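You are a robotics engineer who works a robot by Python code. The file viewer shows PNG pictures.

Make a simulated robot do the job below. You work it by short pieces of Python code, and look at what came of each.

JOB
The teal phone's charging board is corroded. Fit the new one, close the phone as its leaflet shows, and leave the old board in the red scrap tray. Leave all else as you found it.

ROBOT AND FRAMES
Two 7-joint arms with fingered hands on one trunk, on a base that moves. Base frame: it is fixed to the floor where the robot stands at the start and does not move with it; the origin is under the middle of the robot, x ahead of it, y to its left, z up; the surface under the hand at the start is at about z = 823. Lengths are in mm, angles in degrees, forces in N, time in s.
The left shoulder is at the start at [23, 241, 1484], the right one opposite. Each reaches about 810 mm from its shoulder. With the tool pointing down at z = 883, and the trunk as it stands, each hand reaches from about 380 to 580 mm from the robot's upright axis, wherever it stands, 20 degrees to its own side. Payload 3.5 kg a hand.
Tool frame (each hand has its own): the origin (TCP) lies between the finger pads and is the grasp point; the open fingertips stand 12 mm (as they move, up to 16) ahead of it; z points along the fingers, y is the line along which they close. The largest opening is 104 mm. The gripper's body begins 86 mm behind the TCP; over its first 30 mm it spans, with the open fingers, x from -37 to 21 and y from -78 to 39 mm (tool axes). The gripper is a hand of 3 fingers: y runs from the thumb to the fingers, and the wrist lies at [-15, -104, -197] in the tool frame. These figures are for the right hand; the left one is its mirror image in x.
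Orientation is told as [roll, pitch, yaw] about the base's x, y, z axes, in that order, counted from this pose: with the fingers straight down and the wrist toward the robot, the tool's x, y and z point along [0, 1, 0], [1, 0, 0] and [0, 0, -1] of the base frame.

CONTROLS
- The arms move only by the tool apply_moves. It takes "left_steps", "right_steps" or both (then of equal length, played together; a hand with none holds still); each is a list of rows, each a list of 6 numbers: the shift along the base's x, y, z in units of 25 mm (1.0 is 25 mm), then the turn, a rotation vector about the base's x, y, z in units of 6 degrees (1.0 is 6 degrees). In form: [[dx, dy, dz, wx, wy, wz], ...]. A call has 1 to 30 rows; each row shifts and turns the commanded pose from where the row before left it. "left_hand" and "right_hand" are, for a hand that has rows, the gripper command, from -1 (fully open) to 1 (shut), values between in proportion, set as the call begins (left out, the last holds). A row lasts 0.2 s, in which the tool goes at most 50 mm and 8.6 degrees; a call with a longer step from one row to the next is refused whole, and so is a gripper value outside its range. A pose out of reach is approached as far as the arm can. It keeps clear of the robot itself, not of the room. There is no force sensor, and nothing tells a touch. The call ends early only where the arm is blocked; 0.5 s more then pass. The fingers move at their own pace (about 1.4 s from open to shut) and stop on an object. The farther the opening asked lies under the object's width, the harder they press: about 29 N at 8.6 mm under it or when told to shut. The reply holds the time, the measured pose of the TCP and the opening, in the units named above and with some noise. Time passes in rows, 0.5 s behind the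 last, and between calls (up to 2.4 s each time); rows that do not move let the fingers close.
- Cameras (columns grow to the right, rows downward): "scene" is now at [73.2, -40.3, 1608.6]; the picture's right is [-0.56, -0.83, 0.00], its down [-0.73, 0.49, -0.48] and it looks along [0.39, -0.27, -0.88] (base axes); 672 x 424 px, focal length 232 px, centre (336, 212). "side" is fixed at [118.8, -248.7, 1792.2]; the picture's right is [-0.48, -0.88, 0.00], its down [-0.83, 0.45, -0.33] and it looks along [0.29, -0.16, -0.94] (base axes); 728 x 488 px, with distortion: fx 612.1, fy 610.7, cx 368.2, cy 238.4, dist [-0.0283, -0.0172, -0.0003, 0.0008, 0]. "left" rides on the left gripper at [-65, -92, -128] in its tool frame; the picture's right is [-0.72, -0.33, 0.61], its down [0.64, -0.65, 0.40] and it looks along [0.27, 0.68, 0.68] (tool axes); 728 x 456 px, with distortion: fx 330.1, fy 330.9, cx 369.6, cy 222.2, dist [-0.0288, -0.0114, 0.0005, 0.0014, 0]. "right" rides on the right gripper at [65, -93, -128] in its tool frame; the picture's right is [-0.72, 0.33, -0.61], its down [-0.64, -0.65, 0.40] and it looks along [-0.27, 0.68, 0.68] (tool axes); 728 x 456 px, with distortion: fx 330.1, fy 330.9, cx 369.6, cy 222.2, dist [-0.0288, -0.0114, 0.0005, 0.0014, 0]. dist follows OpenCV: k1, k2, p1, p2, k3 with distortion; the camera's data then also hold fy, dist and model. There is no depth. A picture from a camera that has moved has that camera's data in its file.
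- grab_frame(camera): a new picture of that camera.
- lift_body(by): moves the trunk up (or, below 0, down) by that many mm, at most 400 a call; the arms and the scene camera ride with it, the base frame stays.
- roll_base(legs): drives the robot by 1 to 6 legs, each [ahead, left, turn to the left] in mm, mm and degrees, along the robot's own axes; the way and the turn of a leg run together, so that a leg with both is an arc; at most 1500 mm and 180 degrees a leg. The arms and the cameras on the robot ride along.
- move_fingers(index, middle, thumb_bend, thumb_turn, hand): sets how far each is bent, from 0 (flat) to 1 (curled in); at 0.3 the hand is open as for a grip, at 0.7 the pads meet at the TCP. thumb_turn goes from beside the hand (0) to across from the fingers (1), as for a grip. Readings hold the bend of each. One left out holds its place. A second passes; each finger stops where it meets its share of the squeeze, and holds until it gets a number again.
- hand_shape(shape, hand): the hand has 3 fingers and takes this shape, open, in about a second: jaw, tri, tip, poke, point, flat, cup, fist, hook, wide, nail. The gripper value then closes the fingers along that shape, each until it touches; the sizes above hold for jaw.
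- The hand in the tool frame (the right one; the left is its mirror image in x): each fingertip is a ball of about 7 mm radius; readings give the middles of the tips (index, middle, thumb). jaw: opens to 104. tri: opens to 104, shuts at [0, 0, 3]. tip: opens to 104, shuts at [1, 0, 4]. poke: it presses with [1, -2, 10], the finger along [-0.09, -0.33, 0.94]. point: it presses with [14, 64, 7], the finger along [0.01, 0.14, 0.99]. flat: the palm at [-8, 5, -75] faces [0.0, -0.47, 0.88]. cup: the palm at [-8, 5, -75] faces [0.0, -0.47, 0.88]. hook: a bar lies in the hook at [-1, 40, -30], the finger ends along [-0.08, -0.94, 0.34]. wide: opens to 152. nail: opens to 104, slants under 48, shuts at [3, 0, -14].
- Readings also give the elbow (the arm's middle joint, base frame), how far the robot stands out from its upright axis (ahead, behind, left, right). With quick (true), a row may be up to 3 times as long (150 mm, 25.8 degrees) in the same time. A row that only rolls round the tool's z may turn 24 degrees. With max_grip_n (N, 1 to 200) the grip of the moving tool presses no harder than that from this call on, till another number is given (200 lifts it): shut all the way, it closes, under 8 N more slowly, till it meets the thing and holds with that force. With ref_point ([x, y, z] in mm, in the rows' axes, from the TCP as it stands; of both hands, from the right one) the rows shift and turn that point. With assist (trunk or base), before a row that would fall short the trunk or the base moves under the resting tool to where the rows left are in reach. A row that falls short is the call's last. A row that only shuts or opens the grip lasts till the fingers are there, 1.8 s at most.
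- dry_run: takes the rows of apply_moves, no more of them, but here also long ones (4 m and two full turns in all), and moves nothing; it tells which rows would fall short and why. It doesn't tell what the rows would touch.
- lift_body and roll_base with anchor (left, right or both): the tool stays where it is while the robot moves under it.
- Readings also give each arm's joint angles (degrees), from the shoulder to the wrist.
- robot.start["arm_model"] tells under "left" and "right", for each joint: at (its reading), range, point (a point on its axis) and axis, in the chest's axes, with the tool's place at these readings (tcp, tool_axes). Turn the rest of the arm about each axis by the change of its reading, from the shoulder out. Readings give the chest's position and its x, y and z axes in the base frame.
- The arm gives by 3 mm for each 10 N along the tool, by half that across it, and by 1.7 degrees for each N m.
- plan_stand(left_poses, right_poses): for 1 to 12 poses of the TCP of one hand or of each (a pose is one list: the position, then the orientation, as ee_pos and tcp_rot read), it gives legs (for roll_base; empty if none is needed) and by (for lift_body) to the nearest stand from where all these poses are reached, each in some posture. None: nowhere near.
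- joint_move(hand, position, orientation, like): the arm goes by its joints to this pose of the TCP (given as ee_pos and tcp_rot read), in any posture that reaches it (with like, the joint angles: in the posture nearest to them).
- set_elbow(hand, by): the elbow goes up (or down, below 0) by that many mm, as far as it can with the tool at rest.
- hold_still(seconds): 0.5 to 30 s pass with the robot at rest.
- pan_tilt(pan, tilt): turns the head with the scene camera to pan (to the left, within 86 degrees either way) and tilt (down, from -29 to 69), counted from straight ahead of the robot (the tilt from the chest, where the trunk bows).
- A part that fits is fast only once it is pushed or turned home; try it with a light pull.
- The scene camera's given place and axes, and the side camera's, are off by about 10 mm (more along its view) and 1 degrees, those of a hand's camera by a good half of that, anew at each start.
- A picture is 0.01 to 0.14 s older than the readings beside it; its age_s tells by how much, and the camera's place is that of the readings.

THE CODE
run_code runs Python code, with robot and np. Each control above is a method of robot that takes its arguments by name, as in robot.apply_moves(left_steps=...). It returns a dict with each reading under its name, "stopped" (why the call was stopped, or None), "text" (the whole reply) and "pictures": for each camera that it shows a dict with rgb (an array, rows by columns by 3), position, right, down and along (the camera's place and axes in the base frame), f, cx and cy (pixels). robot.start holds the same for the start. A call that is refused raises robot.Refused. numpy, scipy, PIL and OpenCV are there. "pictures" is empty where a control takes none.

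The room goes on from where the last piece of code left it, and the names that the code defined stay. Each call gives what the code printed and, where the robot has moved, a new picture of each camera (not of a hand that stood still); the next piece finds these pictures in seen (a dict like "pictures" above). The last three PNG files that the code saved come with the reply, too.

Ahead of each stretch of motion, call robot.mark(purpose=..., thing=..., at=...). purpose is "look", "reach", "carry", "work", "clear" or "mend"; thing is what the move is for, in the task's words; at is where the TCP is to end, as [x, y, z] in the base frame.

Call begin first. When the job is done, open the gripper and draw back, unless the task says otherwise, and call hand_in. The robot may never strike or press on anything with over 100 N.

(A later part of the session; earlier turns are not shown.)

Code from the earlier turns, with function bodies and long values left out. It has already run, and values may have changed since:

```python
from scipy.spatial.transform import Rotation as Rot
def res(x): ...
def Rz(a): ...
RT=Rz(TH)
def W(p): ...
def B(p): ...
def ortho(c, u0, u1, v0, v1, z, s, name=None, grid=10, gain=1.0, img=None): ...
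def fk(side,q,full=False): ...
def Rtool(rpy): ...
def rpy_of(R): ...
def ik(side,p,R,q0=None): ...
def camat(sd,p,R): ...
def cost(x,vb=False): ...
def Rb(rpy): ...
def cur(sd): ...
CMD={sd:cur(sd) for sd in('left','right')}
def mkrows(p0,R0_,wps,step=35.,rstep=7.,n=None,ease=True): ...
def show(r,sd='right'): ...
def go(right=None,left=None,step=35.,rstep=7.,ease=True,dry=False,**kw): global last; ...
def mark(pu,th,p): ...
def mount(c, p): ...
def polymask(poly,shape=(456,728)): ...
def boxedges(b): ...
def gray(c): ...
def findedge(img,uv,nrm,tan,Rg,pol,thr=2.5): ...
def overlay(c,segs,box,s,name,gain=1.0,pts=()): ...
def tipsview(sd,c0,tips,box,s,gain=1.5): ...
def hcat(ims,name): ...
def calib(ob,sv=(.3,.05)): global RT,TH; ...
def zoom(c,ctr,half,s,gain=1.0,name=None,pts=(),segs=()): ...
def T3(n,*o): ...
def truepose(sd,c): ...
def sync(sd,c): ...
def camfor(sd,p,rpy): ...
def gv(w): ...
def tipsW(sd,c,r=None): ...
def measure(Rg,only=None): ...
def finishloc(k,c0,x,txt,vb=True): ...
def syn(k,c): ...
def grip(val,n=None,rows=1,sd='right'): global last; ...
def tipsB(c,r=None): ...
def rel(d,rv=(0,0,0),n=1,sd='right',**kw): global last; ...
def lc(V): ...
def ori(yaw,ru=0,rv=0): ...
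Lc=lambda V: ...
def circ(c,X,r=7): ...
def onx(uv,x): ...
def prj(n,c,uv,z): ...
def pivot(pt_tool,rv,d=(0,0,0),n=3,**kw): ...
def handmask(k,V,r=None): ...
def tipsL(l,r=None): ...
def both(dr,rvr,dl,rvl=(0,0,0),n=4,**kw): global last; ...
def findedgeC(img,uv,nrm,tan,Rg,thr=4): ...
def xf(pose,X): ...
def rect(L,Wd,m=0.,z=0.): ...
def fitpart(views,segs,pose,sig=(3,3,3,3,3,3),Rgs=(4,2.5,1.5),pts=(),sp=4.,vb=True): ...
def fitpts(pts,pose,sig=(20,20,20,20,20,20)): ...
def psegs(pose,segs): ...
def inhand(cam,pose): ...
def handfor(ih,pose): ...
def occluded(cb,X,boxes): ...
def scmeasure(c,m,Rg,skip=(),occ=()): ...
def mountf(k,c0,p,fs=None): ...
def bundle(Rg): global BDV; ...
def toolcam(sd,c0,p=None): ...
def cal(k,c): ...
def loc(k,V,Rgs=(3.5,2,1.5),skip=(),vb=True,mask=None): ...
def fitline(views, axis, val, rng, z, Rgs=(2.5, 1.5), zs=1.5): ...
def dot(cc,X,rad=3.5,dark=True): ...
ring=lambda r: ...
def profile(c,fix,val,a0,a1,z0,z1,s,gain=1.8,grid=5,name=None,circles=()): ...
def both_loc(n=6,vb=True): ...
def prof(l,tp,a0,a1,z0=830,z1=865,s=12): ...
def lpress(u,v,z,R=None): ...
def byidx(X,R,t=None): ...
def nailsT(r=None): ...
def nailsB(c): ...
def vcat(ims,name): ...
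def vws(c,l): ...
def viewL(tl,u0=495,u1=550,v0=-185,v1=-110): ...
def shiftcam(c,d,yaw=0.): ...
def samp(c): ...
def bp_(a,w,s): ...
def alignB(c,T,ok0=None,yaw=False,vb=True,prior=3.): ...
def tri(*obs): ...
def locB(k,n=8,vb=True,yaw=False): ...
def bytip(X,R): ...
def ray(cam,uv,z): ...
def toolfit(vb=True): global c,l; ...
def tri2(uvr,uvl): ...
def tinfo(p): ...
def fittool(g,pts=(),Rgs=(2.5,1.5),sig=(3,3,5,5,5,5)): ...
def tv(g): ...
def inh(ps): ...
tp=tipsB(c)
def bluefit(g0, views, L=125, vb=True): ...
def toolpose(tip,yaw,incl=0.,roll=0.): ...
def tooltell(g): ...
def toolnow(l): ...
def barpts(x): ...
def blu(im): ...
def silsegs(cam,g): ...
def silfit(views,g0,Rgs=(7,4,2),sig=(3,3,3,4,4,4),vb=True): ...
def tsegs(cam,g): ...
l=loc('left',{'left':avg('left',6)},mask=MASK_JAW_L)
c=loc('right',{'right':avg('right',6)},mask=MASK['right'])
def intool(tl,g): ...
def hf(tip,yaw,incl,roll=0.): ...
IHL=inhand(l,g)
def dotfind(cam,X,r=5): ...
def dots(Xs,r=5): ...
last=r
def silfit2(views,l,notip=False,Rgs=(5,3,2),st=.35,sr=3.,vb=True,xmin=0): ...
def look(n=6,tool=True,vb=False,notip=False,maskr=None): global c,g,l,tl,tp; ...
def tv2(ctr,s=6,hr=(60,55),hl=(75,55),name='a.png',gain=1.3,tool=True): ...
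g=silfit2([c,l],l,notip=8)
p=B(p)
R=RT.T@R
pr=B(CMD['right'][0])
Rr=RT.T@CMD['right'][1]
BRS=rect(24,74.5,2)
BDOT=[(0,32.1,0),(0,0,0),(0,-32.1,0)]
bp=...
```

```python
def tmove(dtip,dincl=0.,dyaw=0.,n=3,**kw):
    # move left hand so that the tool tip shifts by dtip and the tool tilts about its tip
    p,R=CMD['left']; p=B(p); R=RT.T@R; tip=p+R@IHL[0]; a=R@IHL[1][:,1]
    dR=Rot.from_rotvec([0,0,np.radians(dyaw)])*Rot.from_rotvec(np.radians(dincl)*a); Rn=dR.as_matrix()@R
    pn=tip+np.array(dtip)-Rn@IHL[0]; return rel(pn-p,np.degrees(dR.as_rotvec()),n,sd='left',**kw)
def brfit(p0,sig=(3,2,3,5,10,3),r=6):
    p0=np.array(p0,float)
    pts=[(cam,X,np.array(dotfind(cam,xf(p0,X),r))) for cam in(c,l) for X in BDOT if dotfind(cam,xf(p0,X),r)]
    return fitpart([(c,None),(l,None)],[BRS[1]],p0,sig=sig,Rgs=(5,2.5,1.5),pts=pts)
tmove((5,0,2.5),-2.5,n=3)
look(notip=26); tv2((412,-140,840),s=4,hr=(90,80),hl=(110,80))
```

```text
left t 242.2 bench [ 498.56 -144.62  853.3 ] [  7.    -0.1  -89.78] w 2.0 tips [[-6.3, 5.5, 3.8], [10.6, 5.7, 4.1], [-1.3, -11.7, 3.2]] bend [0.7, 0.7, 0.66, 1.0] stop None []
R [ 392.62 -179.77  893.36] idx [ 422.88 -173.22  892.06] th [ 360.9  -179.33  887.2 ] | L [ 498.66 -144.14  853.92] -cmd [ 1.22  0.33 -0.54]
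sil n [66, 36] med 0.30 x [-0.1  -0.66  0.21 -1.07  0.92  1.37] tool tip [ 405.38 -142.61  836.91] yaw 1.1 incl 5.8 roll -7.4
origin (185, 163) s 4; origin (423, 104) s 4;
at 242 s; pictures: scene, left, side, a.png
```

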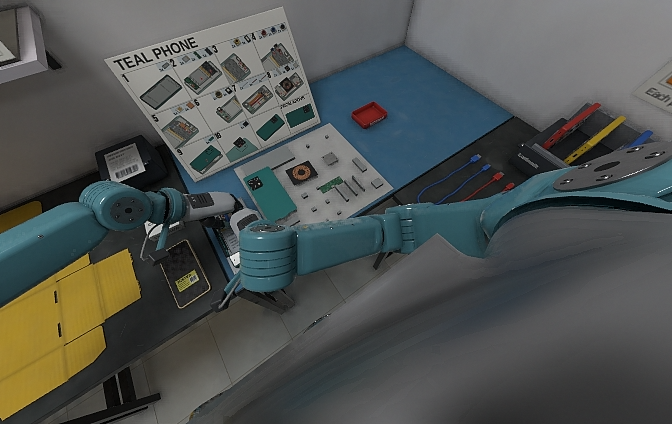

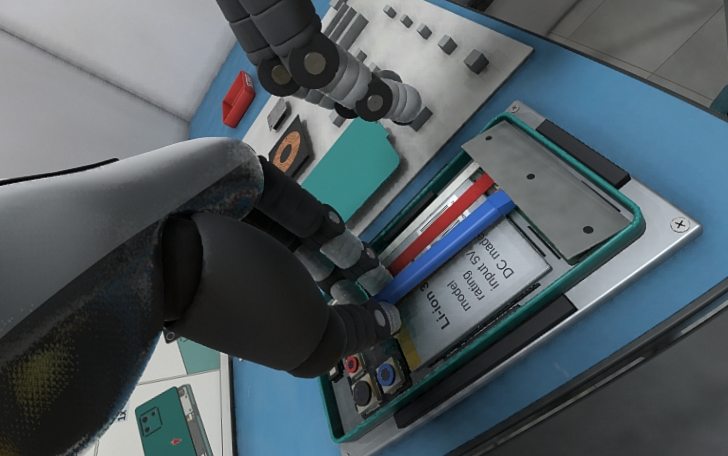

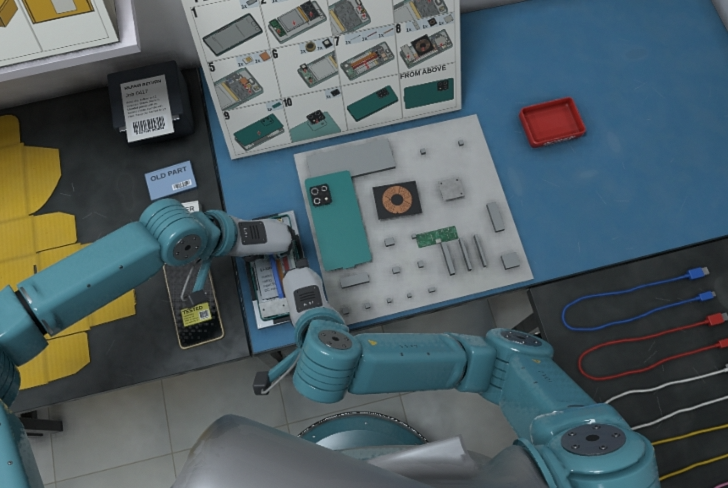

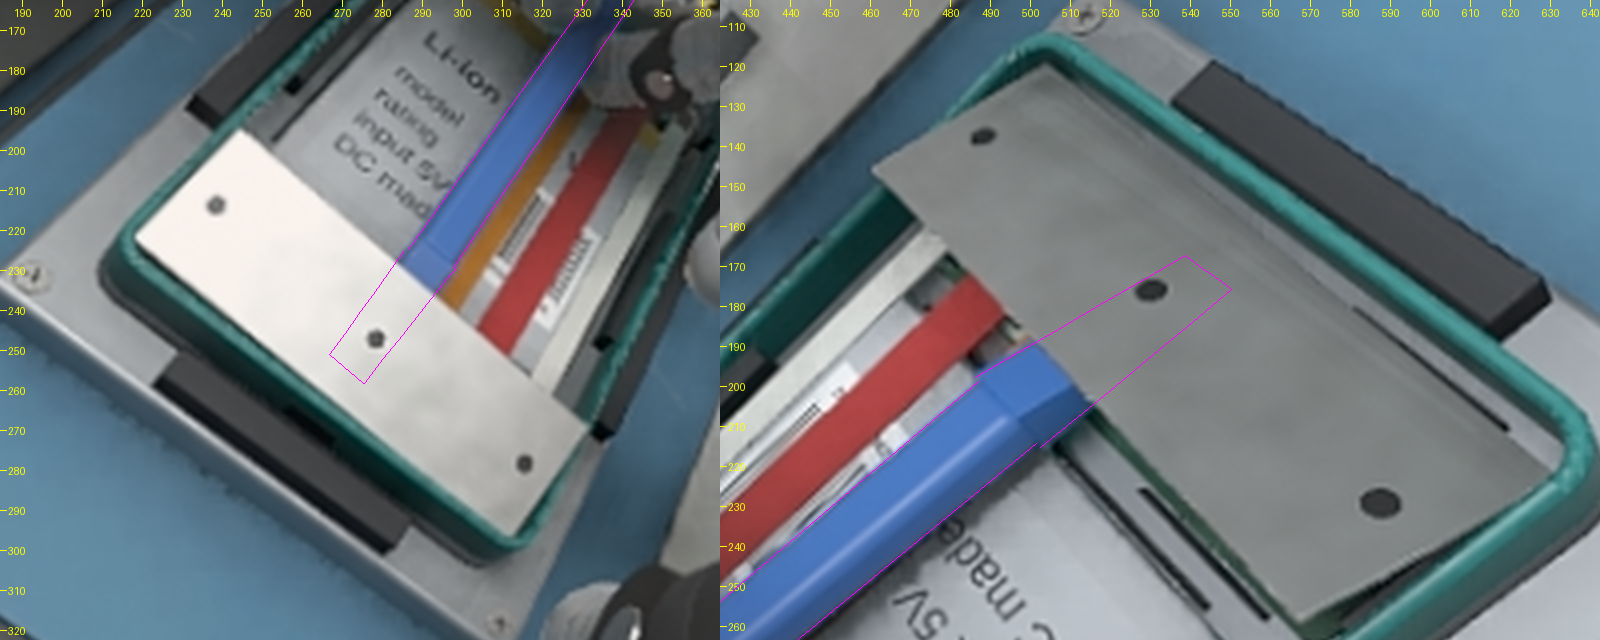

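```python
bp=brfit((411.5,-142.8,841.5,0,-20,-1))
Rg_=Rot.from_rotvec(np.radians(g[3:])).as_matrix(); print('in tool',((xf(bp,[(-12,0,0),(0,0,0),(12,0,0)])-g[:3])@Rg_).round(2))
hcat([zoom(c,(411,-143,842),(70,60),6,1.2,segs=psegs(bp,BRS)),zoom(l,(411,-143,842),(100,80),4,1.3,segs=psegs(bp,BRS))],'c.png')
```

```text
pose [ 410.44 -142.9   841.24    0.93  -16.98   -1.49] n [18, 18] med 0.09 sd [0.07 0.13 0.22 0.23 1.17 0.08]
in tool [[  6.28  -0.37   1.44]
 [ -5.48  -0.12   3.81]
 [-17.24   0.13   6.18]]
origin (210, 186) s 6; origin (428, 96) s 4;
at 242 s; pictures: c.png
```

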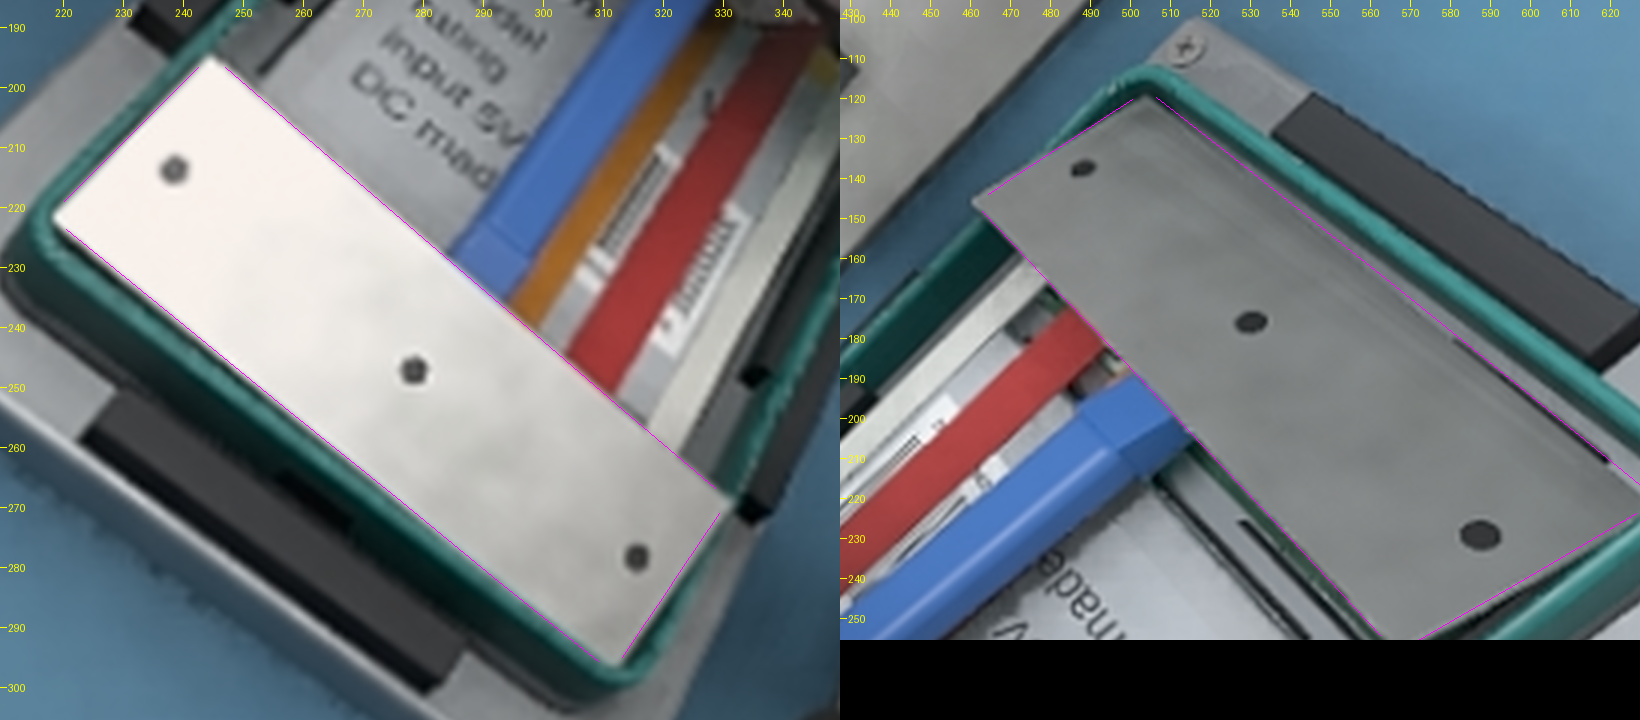

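```python
IHL=inhand(l,g); syn('left',l); t0=g[:3].copy()
w=[hf(t0+[1.5,0,3.5],1.1,4.8,-7.4),hf(t0+[4,0,8],1,2.5,-7.4),hf(t0+[15,0,17],.5,-3,-7.4),hf((440,-143,866),0,-9,-7.4)]
mark('carry','bracket',w[-1][0])
go(left=w,step=5,rstep=2.5)
look(notip=26); tv2((445,-143,868),s=4,hr=(90,80),hl=(110,80))
bp=brfit(np.r_[xf(g,[(-5.5,0,2.7)])[0],0,-7,-1.5],r=8)
```

```text
left t 244.4 bench [ 533.15 -146.74  859.  ] [ -8.    -0.3  -90.68] w 2.0 tips [[-6.3, 5.5, 3.8], [10.6, 5.7, 4.1], [-1.3, -11.7, 3.2]] bend [0.7, 0.7, 0.66, 1.0] stop None []
R [ 392.66 -179.72  893.33] idx [ 422.93 -173.19  892.03] th [ 360.95 -179.28  887.18] | L [ 533.9  -146.64  859.64] -cmd [-0.59 -0.33  1.08]
sil n [66, 43] med 0.30 x [ 0.18  0.29 -0.42 -0.69 -0.34 -0.33] tool tip [ 439.24 -143.33  867.37] yaw -0.1 incl -9.4 roll -7.9
origin (232, 115) s 4; origin (424, 100) s 4; pose [ 445.11 -143.78  869.37    3.14   -3.09   -3.23] n [16, 18] med 0.17 sd [0.04 0.13 0.18 0.18 0.91 0.09]
at 244 s; pictures: scene, left, side, a.png
```

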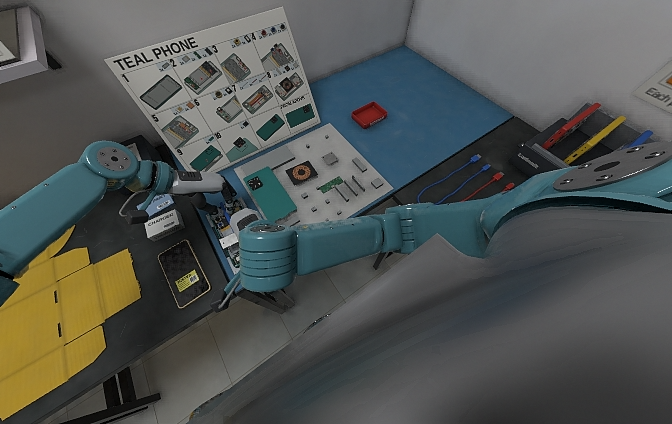

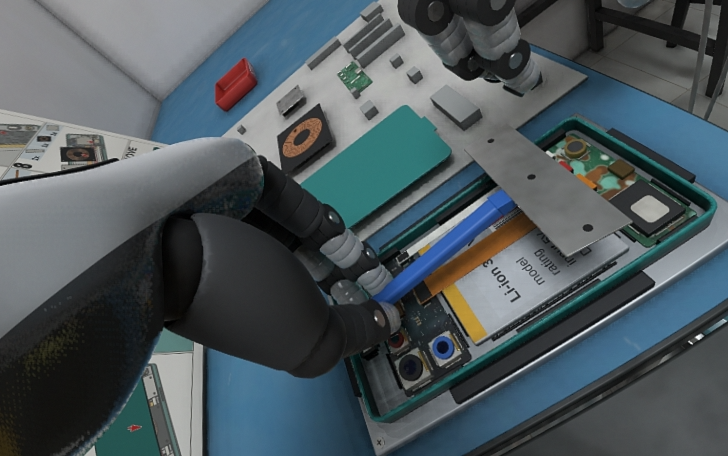

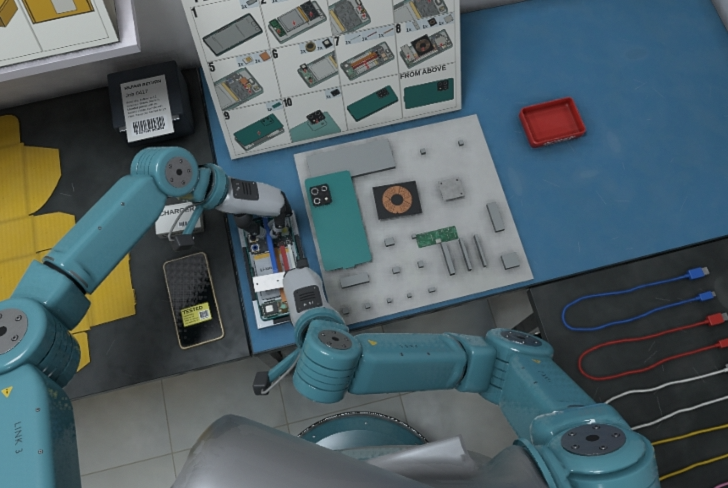

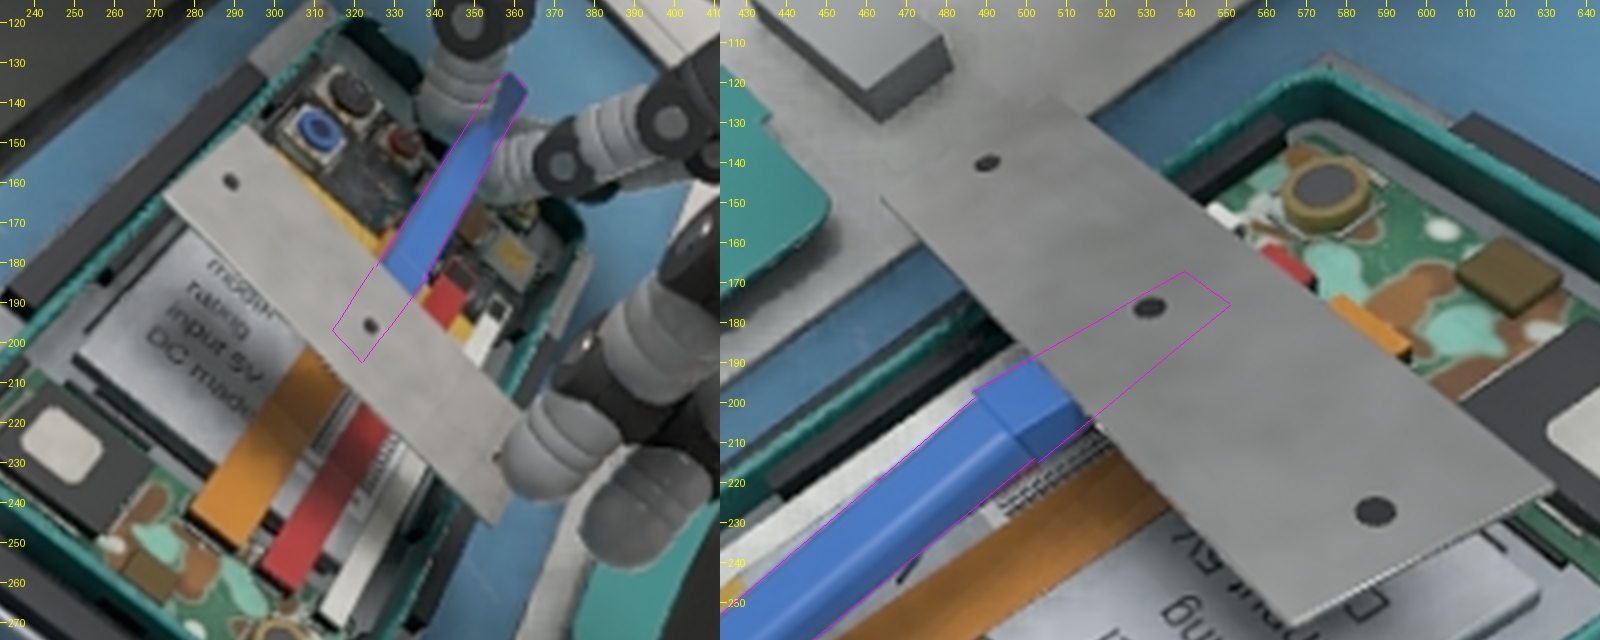

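```python
bp[4]=-5
def Rof6(p): return Rot.from_rotvec(np.radians(p[3:6])).as_matrix()
def inpart(tips,ps): print(((tips-ps[:3])@Rof6(ps)).round(2).tolist())
Rr=Rof6(bp)@ori(0); pr=xf(bp,[(1.2,-20.5,3.5)])[0]; syn('right',c)
mark('reach','bracket',pr)
go(right=[(pr+[-12,-1,22],Rr),(pr+[0,0,12],Rr),(pr+[0,0,1.5],Rr)],step=14)
look(tool=False); bp2=brfit(bp); inpart(tp,bp)
hcat([zoom(c,(445,-155,868),(80,80),5,1.2,segs=psegs(bp,BRS)),zoom(l,(445,-150,868),(100,80),5,1.3,segs=psegs(bp,BRS))],'c.png')
```

```text
right t 246.1 bench [ 444.47 -162.65  871.2 ] [ 3.4  -4.8  -3.38] w 47.8 tips [[6.4, 30.1, 3.7], [-10.9, 30.5, 3.4], [0.6, -32.1, 3.6]] bend [0.52, 0.52, 0.52, 1.0] stop None []
R [ 445.44 -164.37  871.8 ] idx [ 476.05 -159.57  871.01] th [ 413.85 -161.69  865.57] | L [ 533.59 -146.85  859.22] -cmd [-0.9  -0.55  0.65]
pose [ 444.97 -144.1   868.94    3.7    -5.74   -3.45] n [18, 18] med 0.13 sd [0.03 0.11 0.17 0.15 0.85 0.08]
[[31.83, -13.97, -0.29], [32.23, -31.28, -0.02], [-30.37, -19.75, -0.07]]
origin (265, 186) s 5; origin (422, 90) s 5;
at 246 s; pictures: scene, right, side, c.png
```

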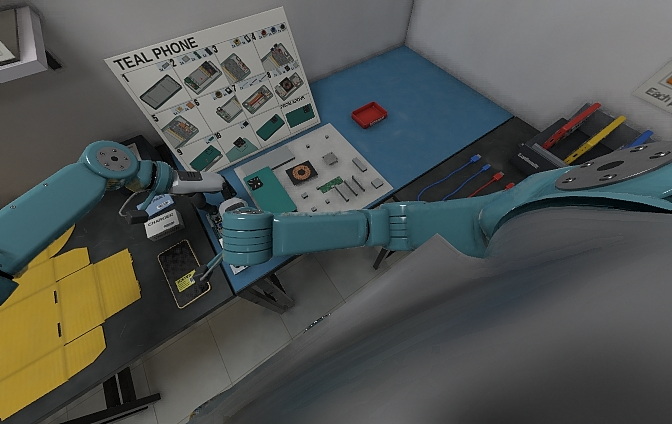

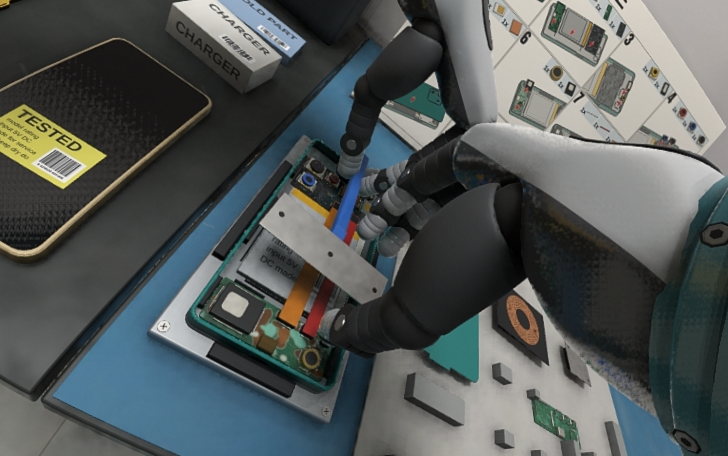

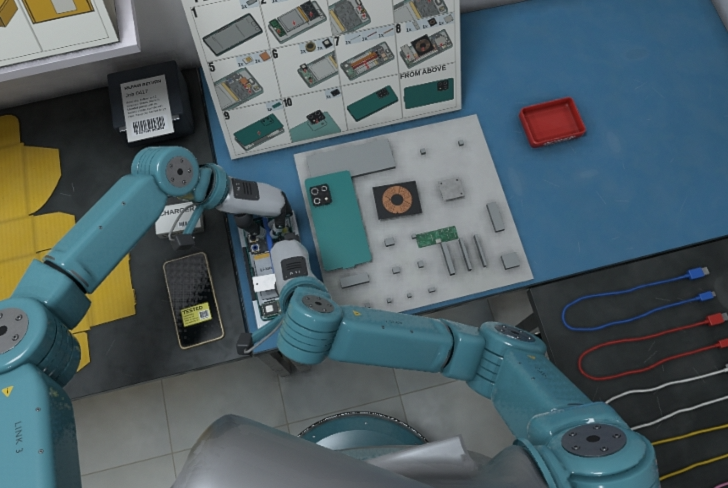

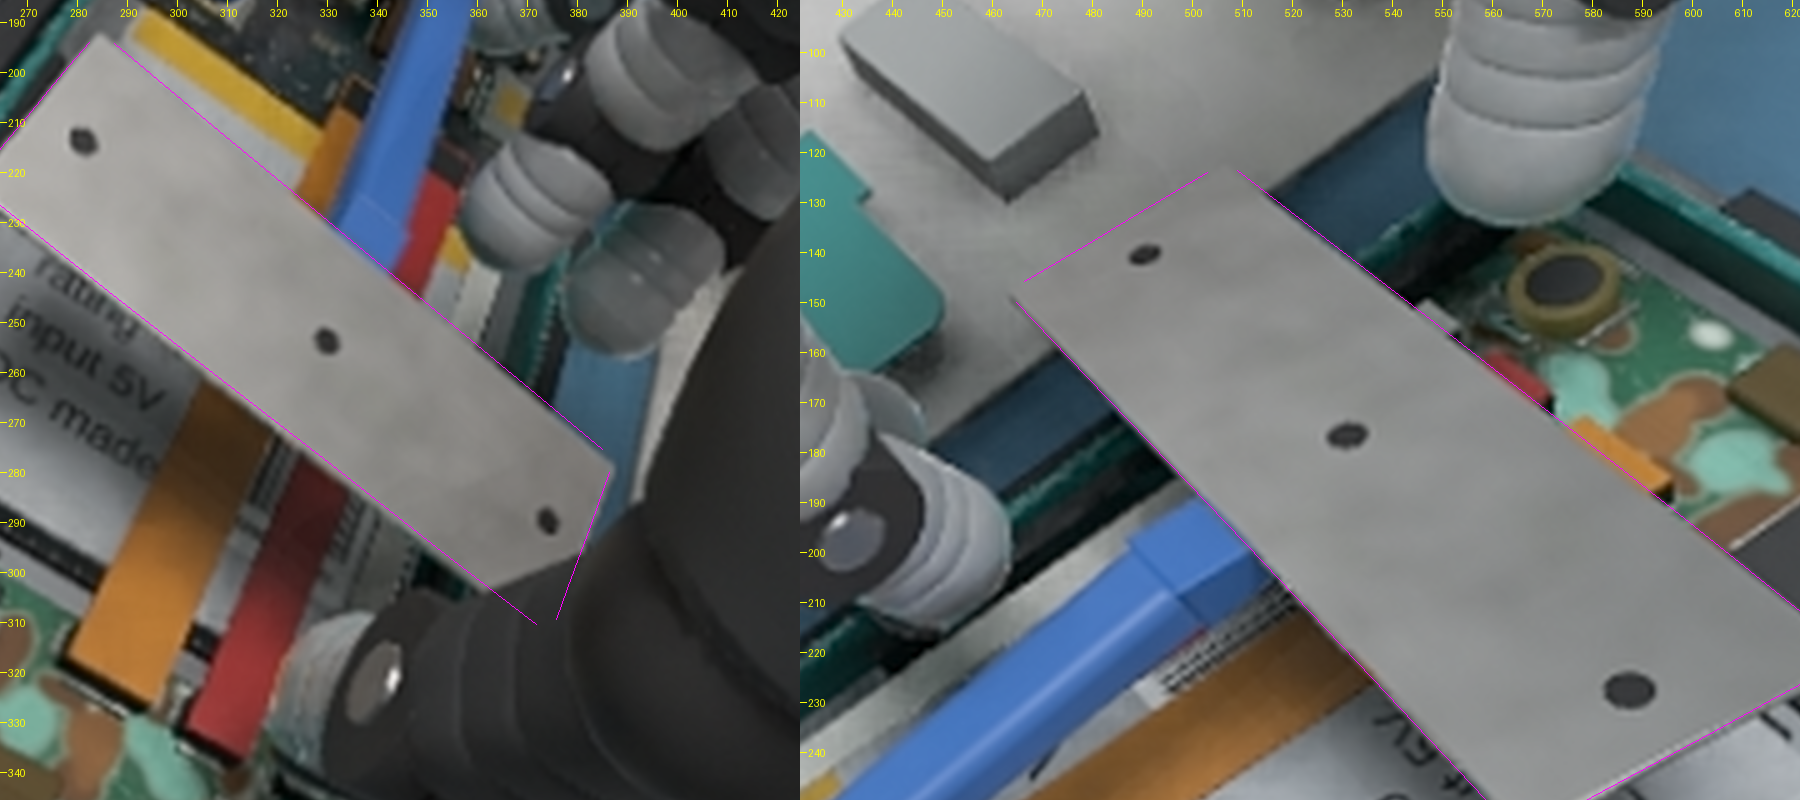

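```python
grip(1,4,1,'right')
look(tool=False); bp=brfit(bp2); inpart(tp,bp)
hcat([zoom(c,(445,-155,868),(80,80),5,1.2,segs=psegs(bp,BRS)),zoom(l,(445,-150,868),(100,80),5,1.3,segs=psegs(bp,BRS))],'c.png')
```

```text
right t 247.7 bench [ 444.23 -162.51  871.4 ] [ 3.4  -4.8  -3.38] w 14.7 tips [[6.4, 13.7, 4.1], [-10.8, 10.3, 4.2], [0.0, -20.4, 4.0]] bend [0.65, 0.67, 0.62, 1.0] stop None []
R [ 445.14 -164.16  872.02] idx [ 459.48 -158.37  869.46] th [ 425.2  -162.73  866.33] | L [ 533.6  -146.86  859.2 ] -cmd [-0.89 -0.56  0.63]
pose [ 444.74 -143.4   870.2     8.34   -7.14   -1.49] n [10, 11] med 0.49 sd [0.05 0.11 0.17 0.2  0.9  0.12]
[[15.05, -14.66, -0.43], [11.19, -31.7, 1.15], [-19.18, -20.02, 1.43]]
origin (266, 186) s 5; origin (422, 90) s 5;
at 248 s; pictures: scene, right, side, c.png
```

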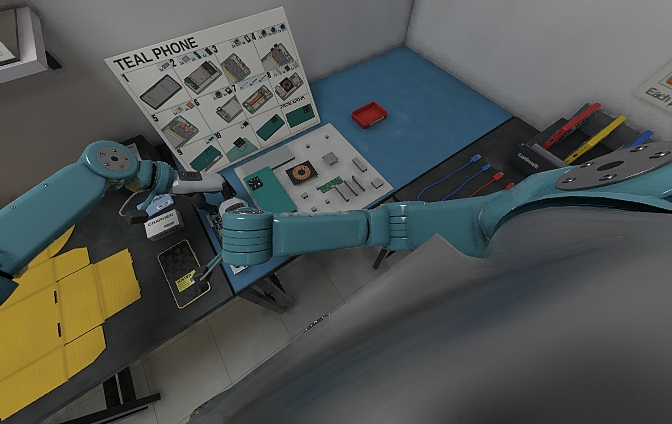

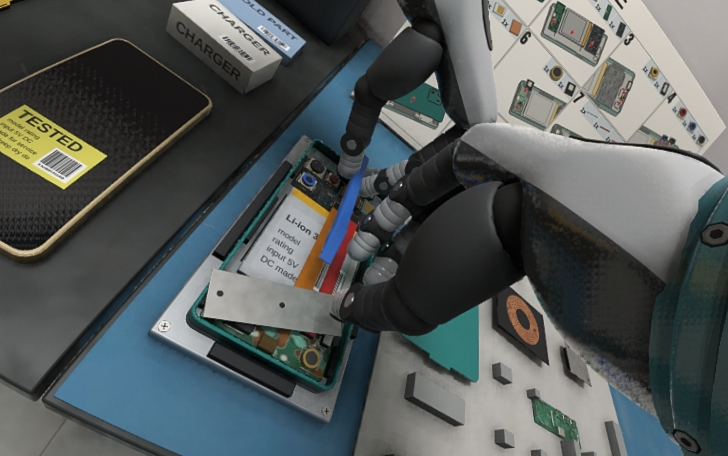

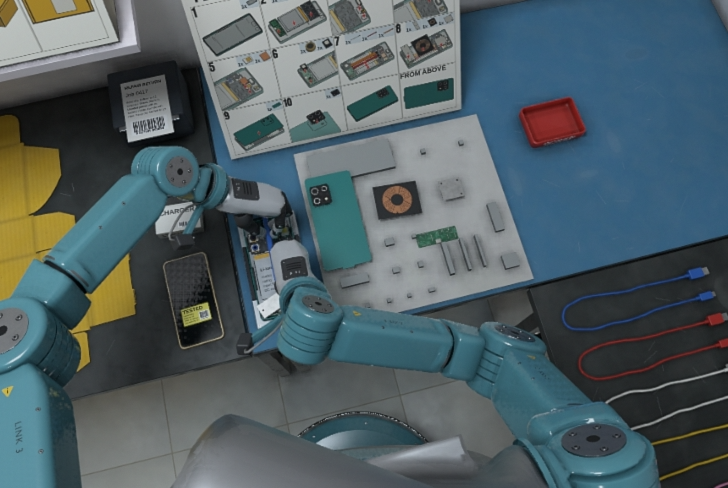

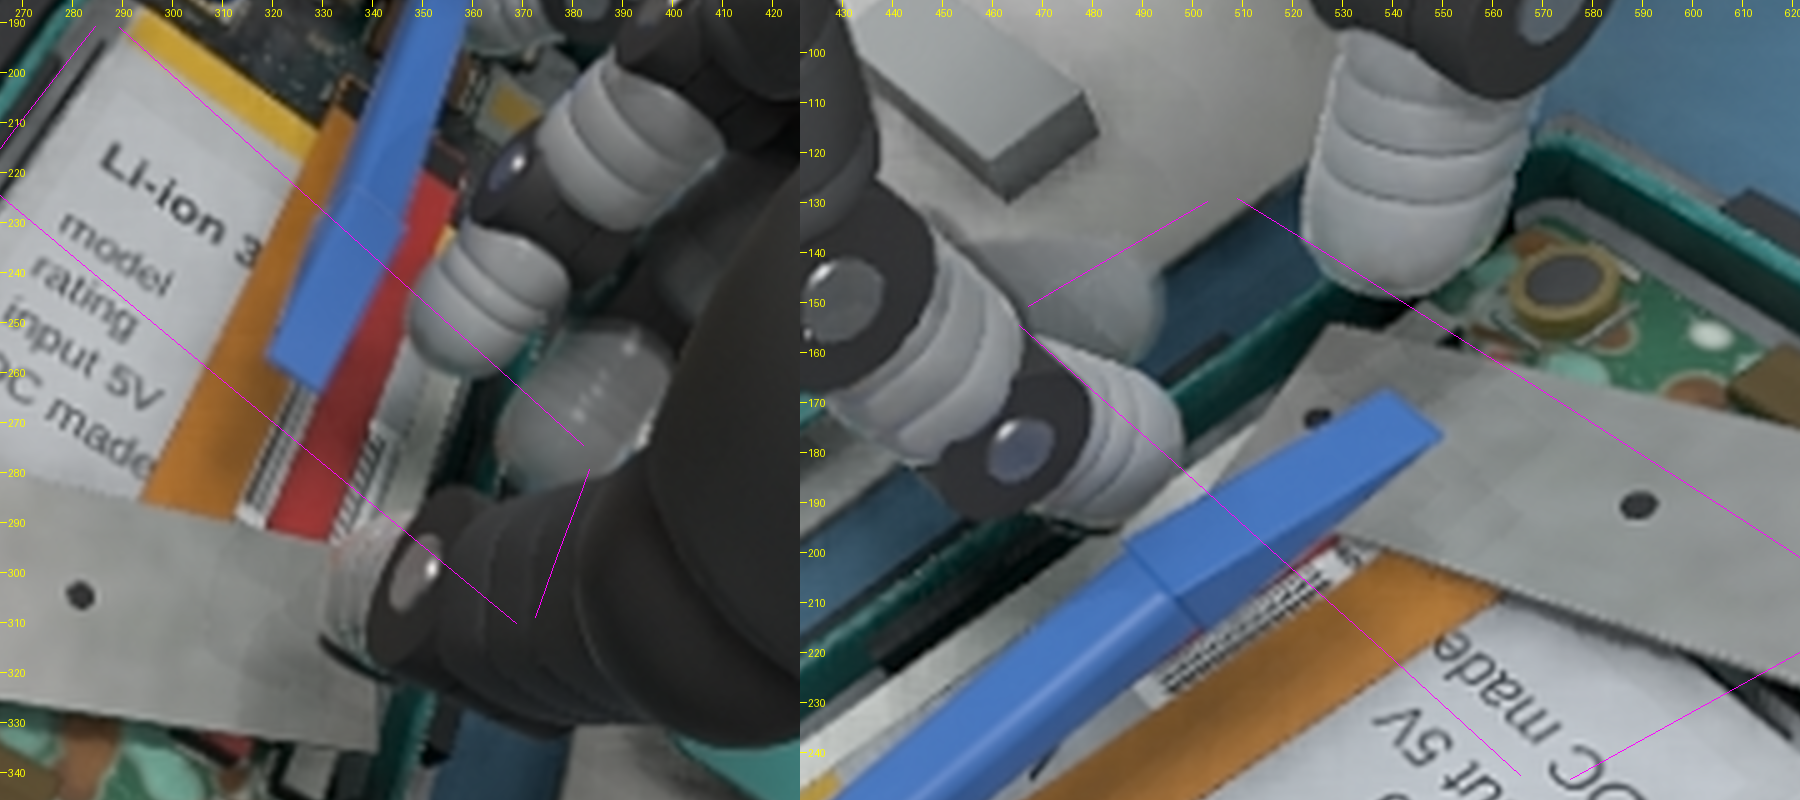

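```python
look(tool=False)
hcat([zoom(c,(415,-140,838),(90,70),5,1.2),zoom(l,(415,-140,838),(100,80),5,1.3)],'c.png')
print(last['right_fingertips'])
```

```text
R [ 445.14 -164.15  872.02] idx [ 459.47 -158.36  869.47] th [ 425.2  -162.73  866.34] | L [ 533.57 -146.88  859.2 ] -cmd [-0.91 -0.58  0.63]
origin (184, 248) s 5; origin (504, 102) s 5; [[6.4, 13.7, 4.1], [-10.8, 10.3, 4.2], [0.0, -20.4, 4.0]]
at 249 s; pictures: c.png
```

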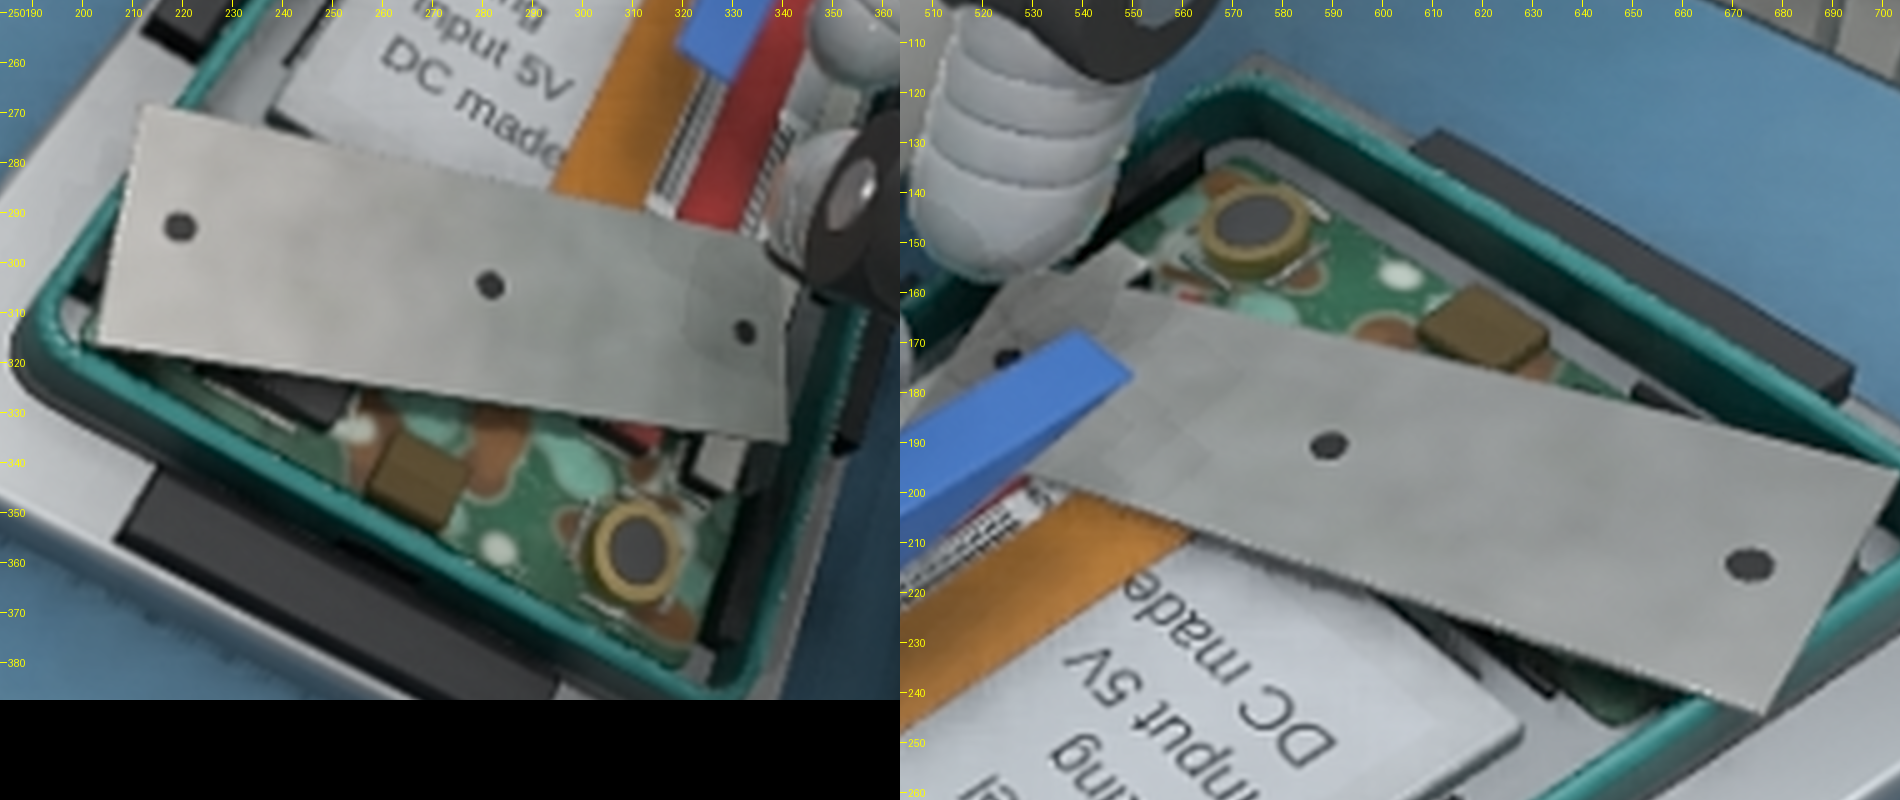

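```python
D=[tri2((219.5,293),(673.5,214.5)),tri2((281.5,304.5),(589.3,190.7)),tri2((332.3,314),(525,173))]; print(D)
d=D[0][0]-D[2][0]; yw=np.degrees(np.arctan2(-d[0],d[1])); ro=np.degrees(np.arcsin(d[2]/np.linalg.norm(d)))
p0=np.r_[D[1][0],np.degrees((Rot.from_euler('z',yw,degrees=True)*Rot.from_euler('x',ro,degrees=True)).as_rotvec())]
pts=[(cam,X,np.array(q)) for cam,qs in((c,[(219.5,293),(281.5,304.5),(332.3,314)]),(l,[(673.5,214.5),(589.3,190.7),(525,173)])) for X,q in zip(BDOT,qs)]
bp=fitpart([(c,None),(l,None)],BRS,p0,sig=(2,2,2,8,8,3),Rgs=(4,2.5,1.5),pts=pts)
print(yw,ro,xf(bp,[(12,37.25,0),(-12,37.25,0),(12,-37.25,0),(-12,-37.25,0)]))
lb=locB('left'); print('phone shift',l['tcp']-lb['tcp'])
ortho(c,385,460,-190,-95,838,12,'a.png',grid=5,gain=1.2)
```

```text
[(array([ 410.59, -110.18,  840.82]), [0.01, 0.01]), (array([ 422.75, -139.79,  839.53]), [0.02, 0.02]), (array([ 434.81, -169.43,  838.15]), [0.1, 0.1])]
pose [ 422.71 -139.67  839.42    2.06   -0.53   22.28] n [47, 45] med 0.21 sd [0.03 0.04 0.05 0.12 0.22 0.07]
22.230820252875468 2.3862465615389343 [[ 419.69 -100.68  840.85]
 [ 397.49 -109.77  840.47]
 [ 447.94 -169.57  838.37]
 [ 425.73 -178.66  837.99]]
batt fit d [-0.31 -0.18  0.26 -0.  ] rms 0.15 used 0.94
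left TCP [ 533.33 -146.94  859.47] [ -7.9   -0.27 -90.69] -cmd [-1.16 -0.63  0.91]
phone shift [ 0.25  0.05 -0.28]
at 249 s; pictures: a.png
```

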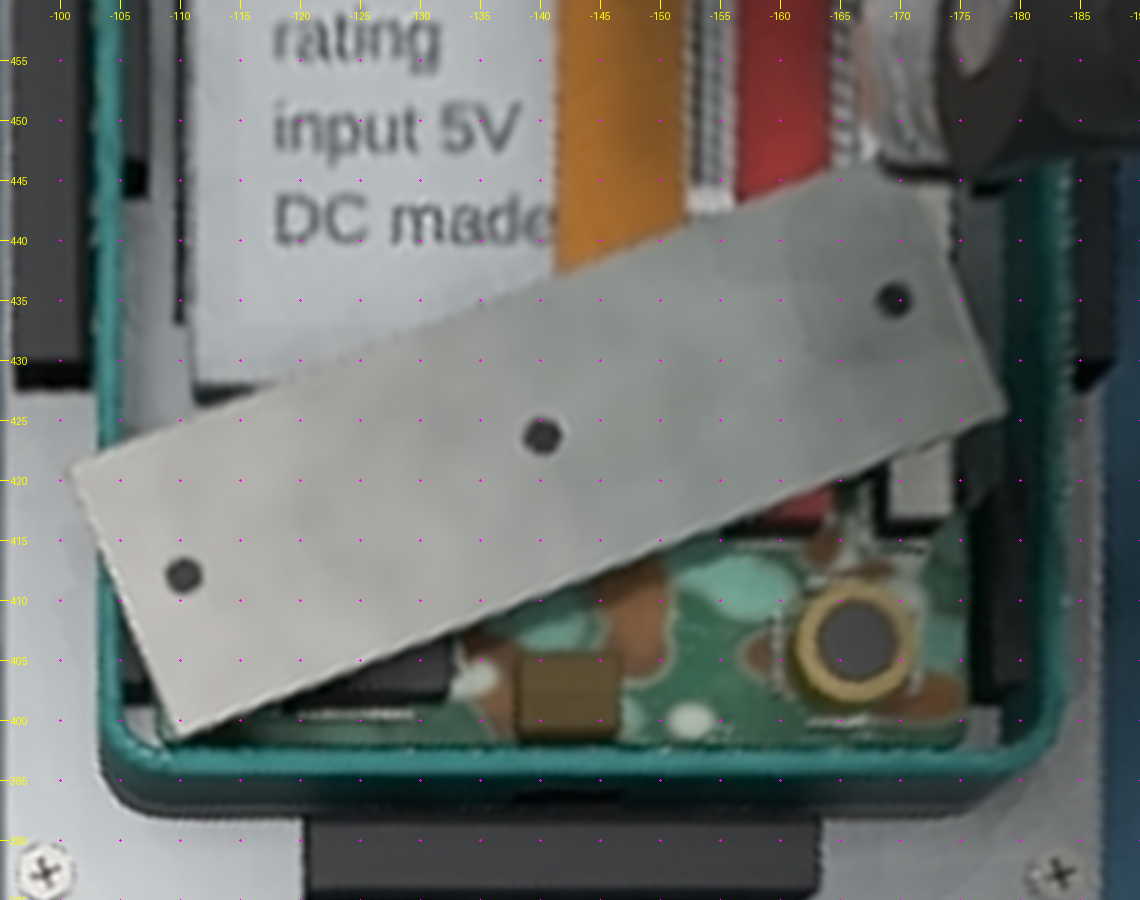

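```python
syn('left',l); syn('right',c)
RR=ori(10,0,8); ib=np.array([422.7,-139.7,856]); pR=ib-RR@np.array([.5,47,4]); print(pR)
mark('mend','bracket',pR)
go(left=[(l['tcp']+[0,50,18],ori(-75)),((500,20,885),ori(-30))],right=[(c['tcp']+[-15,-3,6],c['Rt']),(pR+[0,-4,12],RR)],step=30)
r=robot.hand_shape(shape='nail',hand='right'); last=r
go(right=[(pR,RR)],step=5,right_hand=gv(80))
look(tool=False); inpart(tp,bp)
hcat([zoom(c,(425,-140,838),(90,70),5,1.2,segs=psegs(bp,BRS)),zoom(l,(425,-140,838),(80,70),5,1.3,segs=psegs(bp,BRS))],'c.png')
```

```text
[ 377.51 -148.35  866.39]
right t 251.5 bench [ 378.17 -153.29  877.  ] [ 1.4   7.7  10.02] w 0.0 tips [[5.9, 3.6, 3.6], [-11.0, 2.3, 4.0], [0.2, -6.1, 3.6]] bend [0.7, 0.71, 0.7, 1.0] stop None []
left t 251.5 bench [499.8  20.8 884.9] [ -0.1    0.   -29.78] w 1.7 tips [[-6.3, 5.5, 3.8], [11.8, 6.5, 4.3], [1.2, -11.5, 2.9]] bend [0.7, 0.7, 0.66, 1.0] stop None []
right t 253.8 bench [ 378.01 -148.37  867.6 ] [ 1.4   7.6  10.02] w 88.5 tips [[1.2, 45.7, 6.1], [-8.9, -4.0, -47.1], [0.5, -48.0, 3.4]] bend [0.37, 0.93, 0.39, 0.99] stop None []
R [ 378.43 -149.02  867.42] idx [ 422.   -140.05  855.25] th [ 331.03 -156.72  870.54] | L [499.94  22.06 884.84] -cmd [-0.06  2.06 -0.16]
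[[-0.55, 0.45, 15.83], [-43.13, 0.47, 75.74], [-90.8, 20.03, 31.92]]
origin (278, 155) s 5; origin (602, 11) s 5;
at 254 s; pictures: scene, right, left, side, c.png
```

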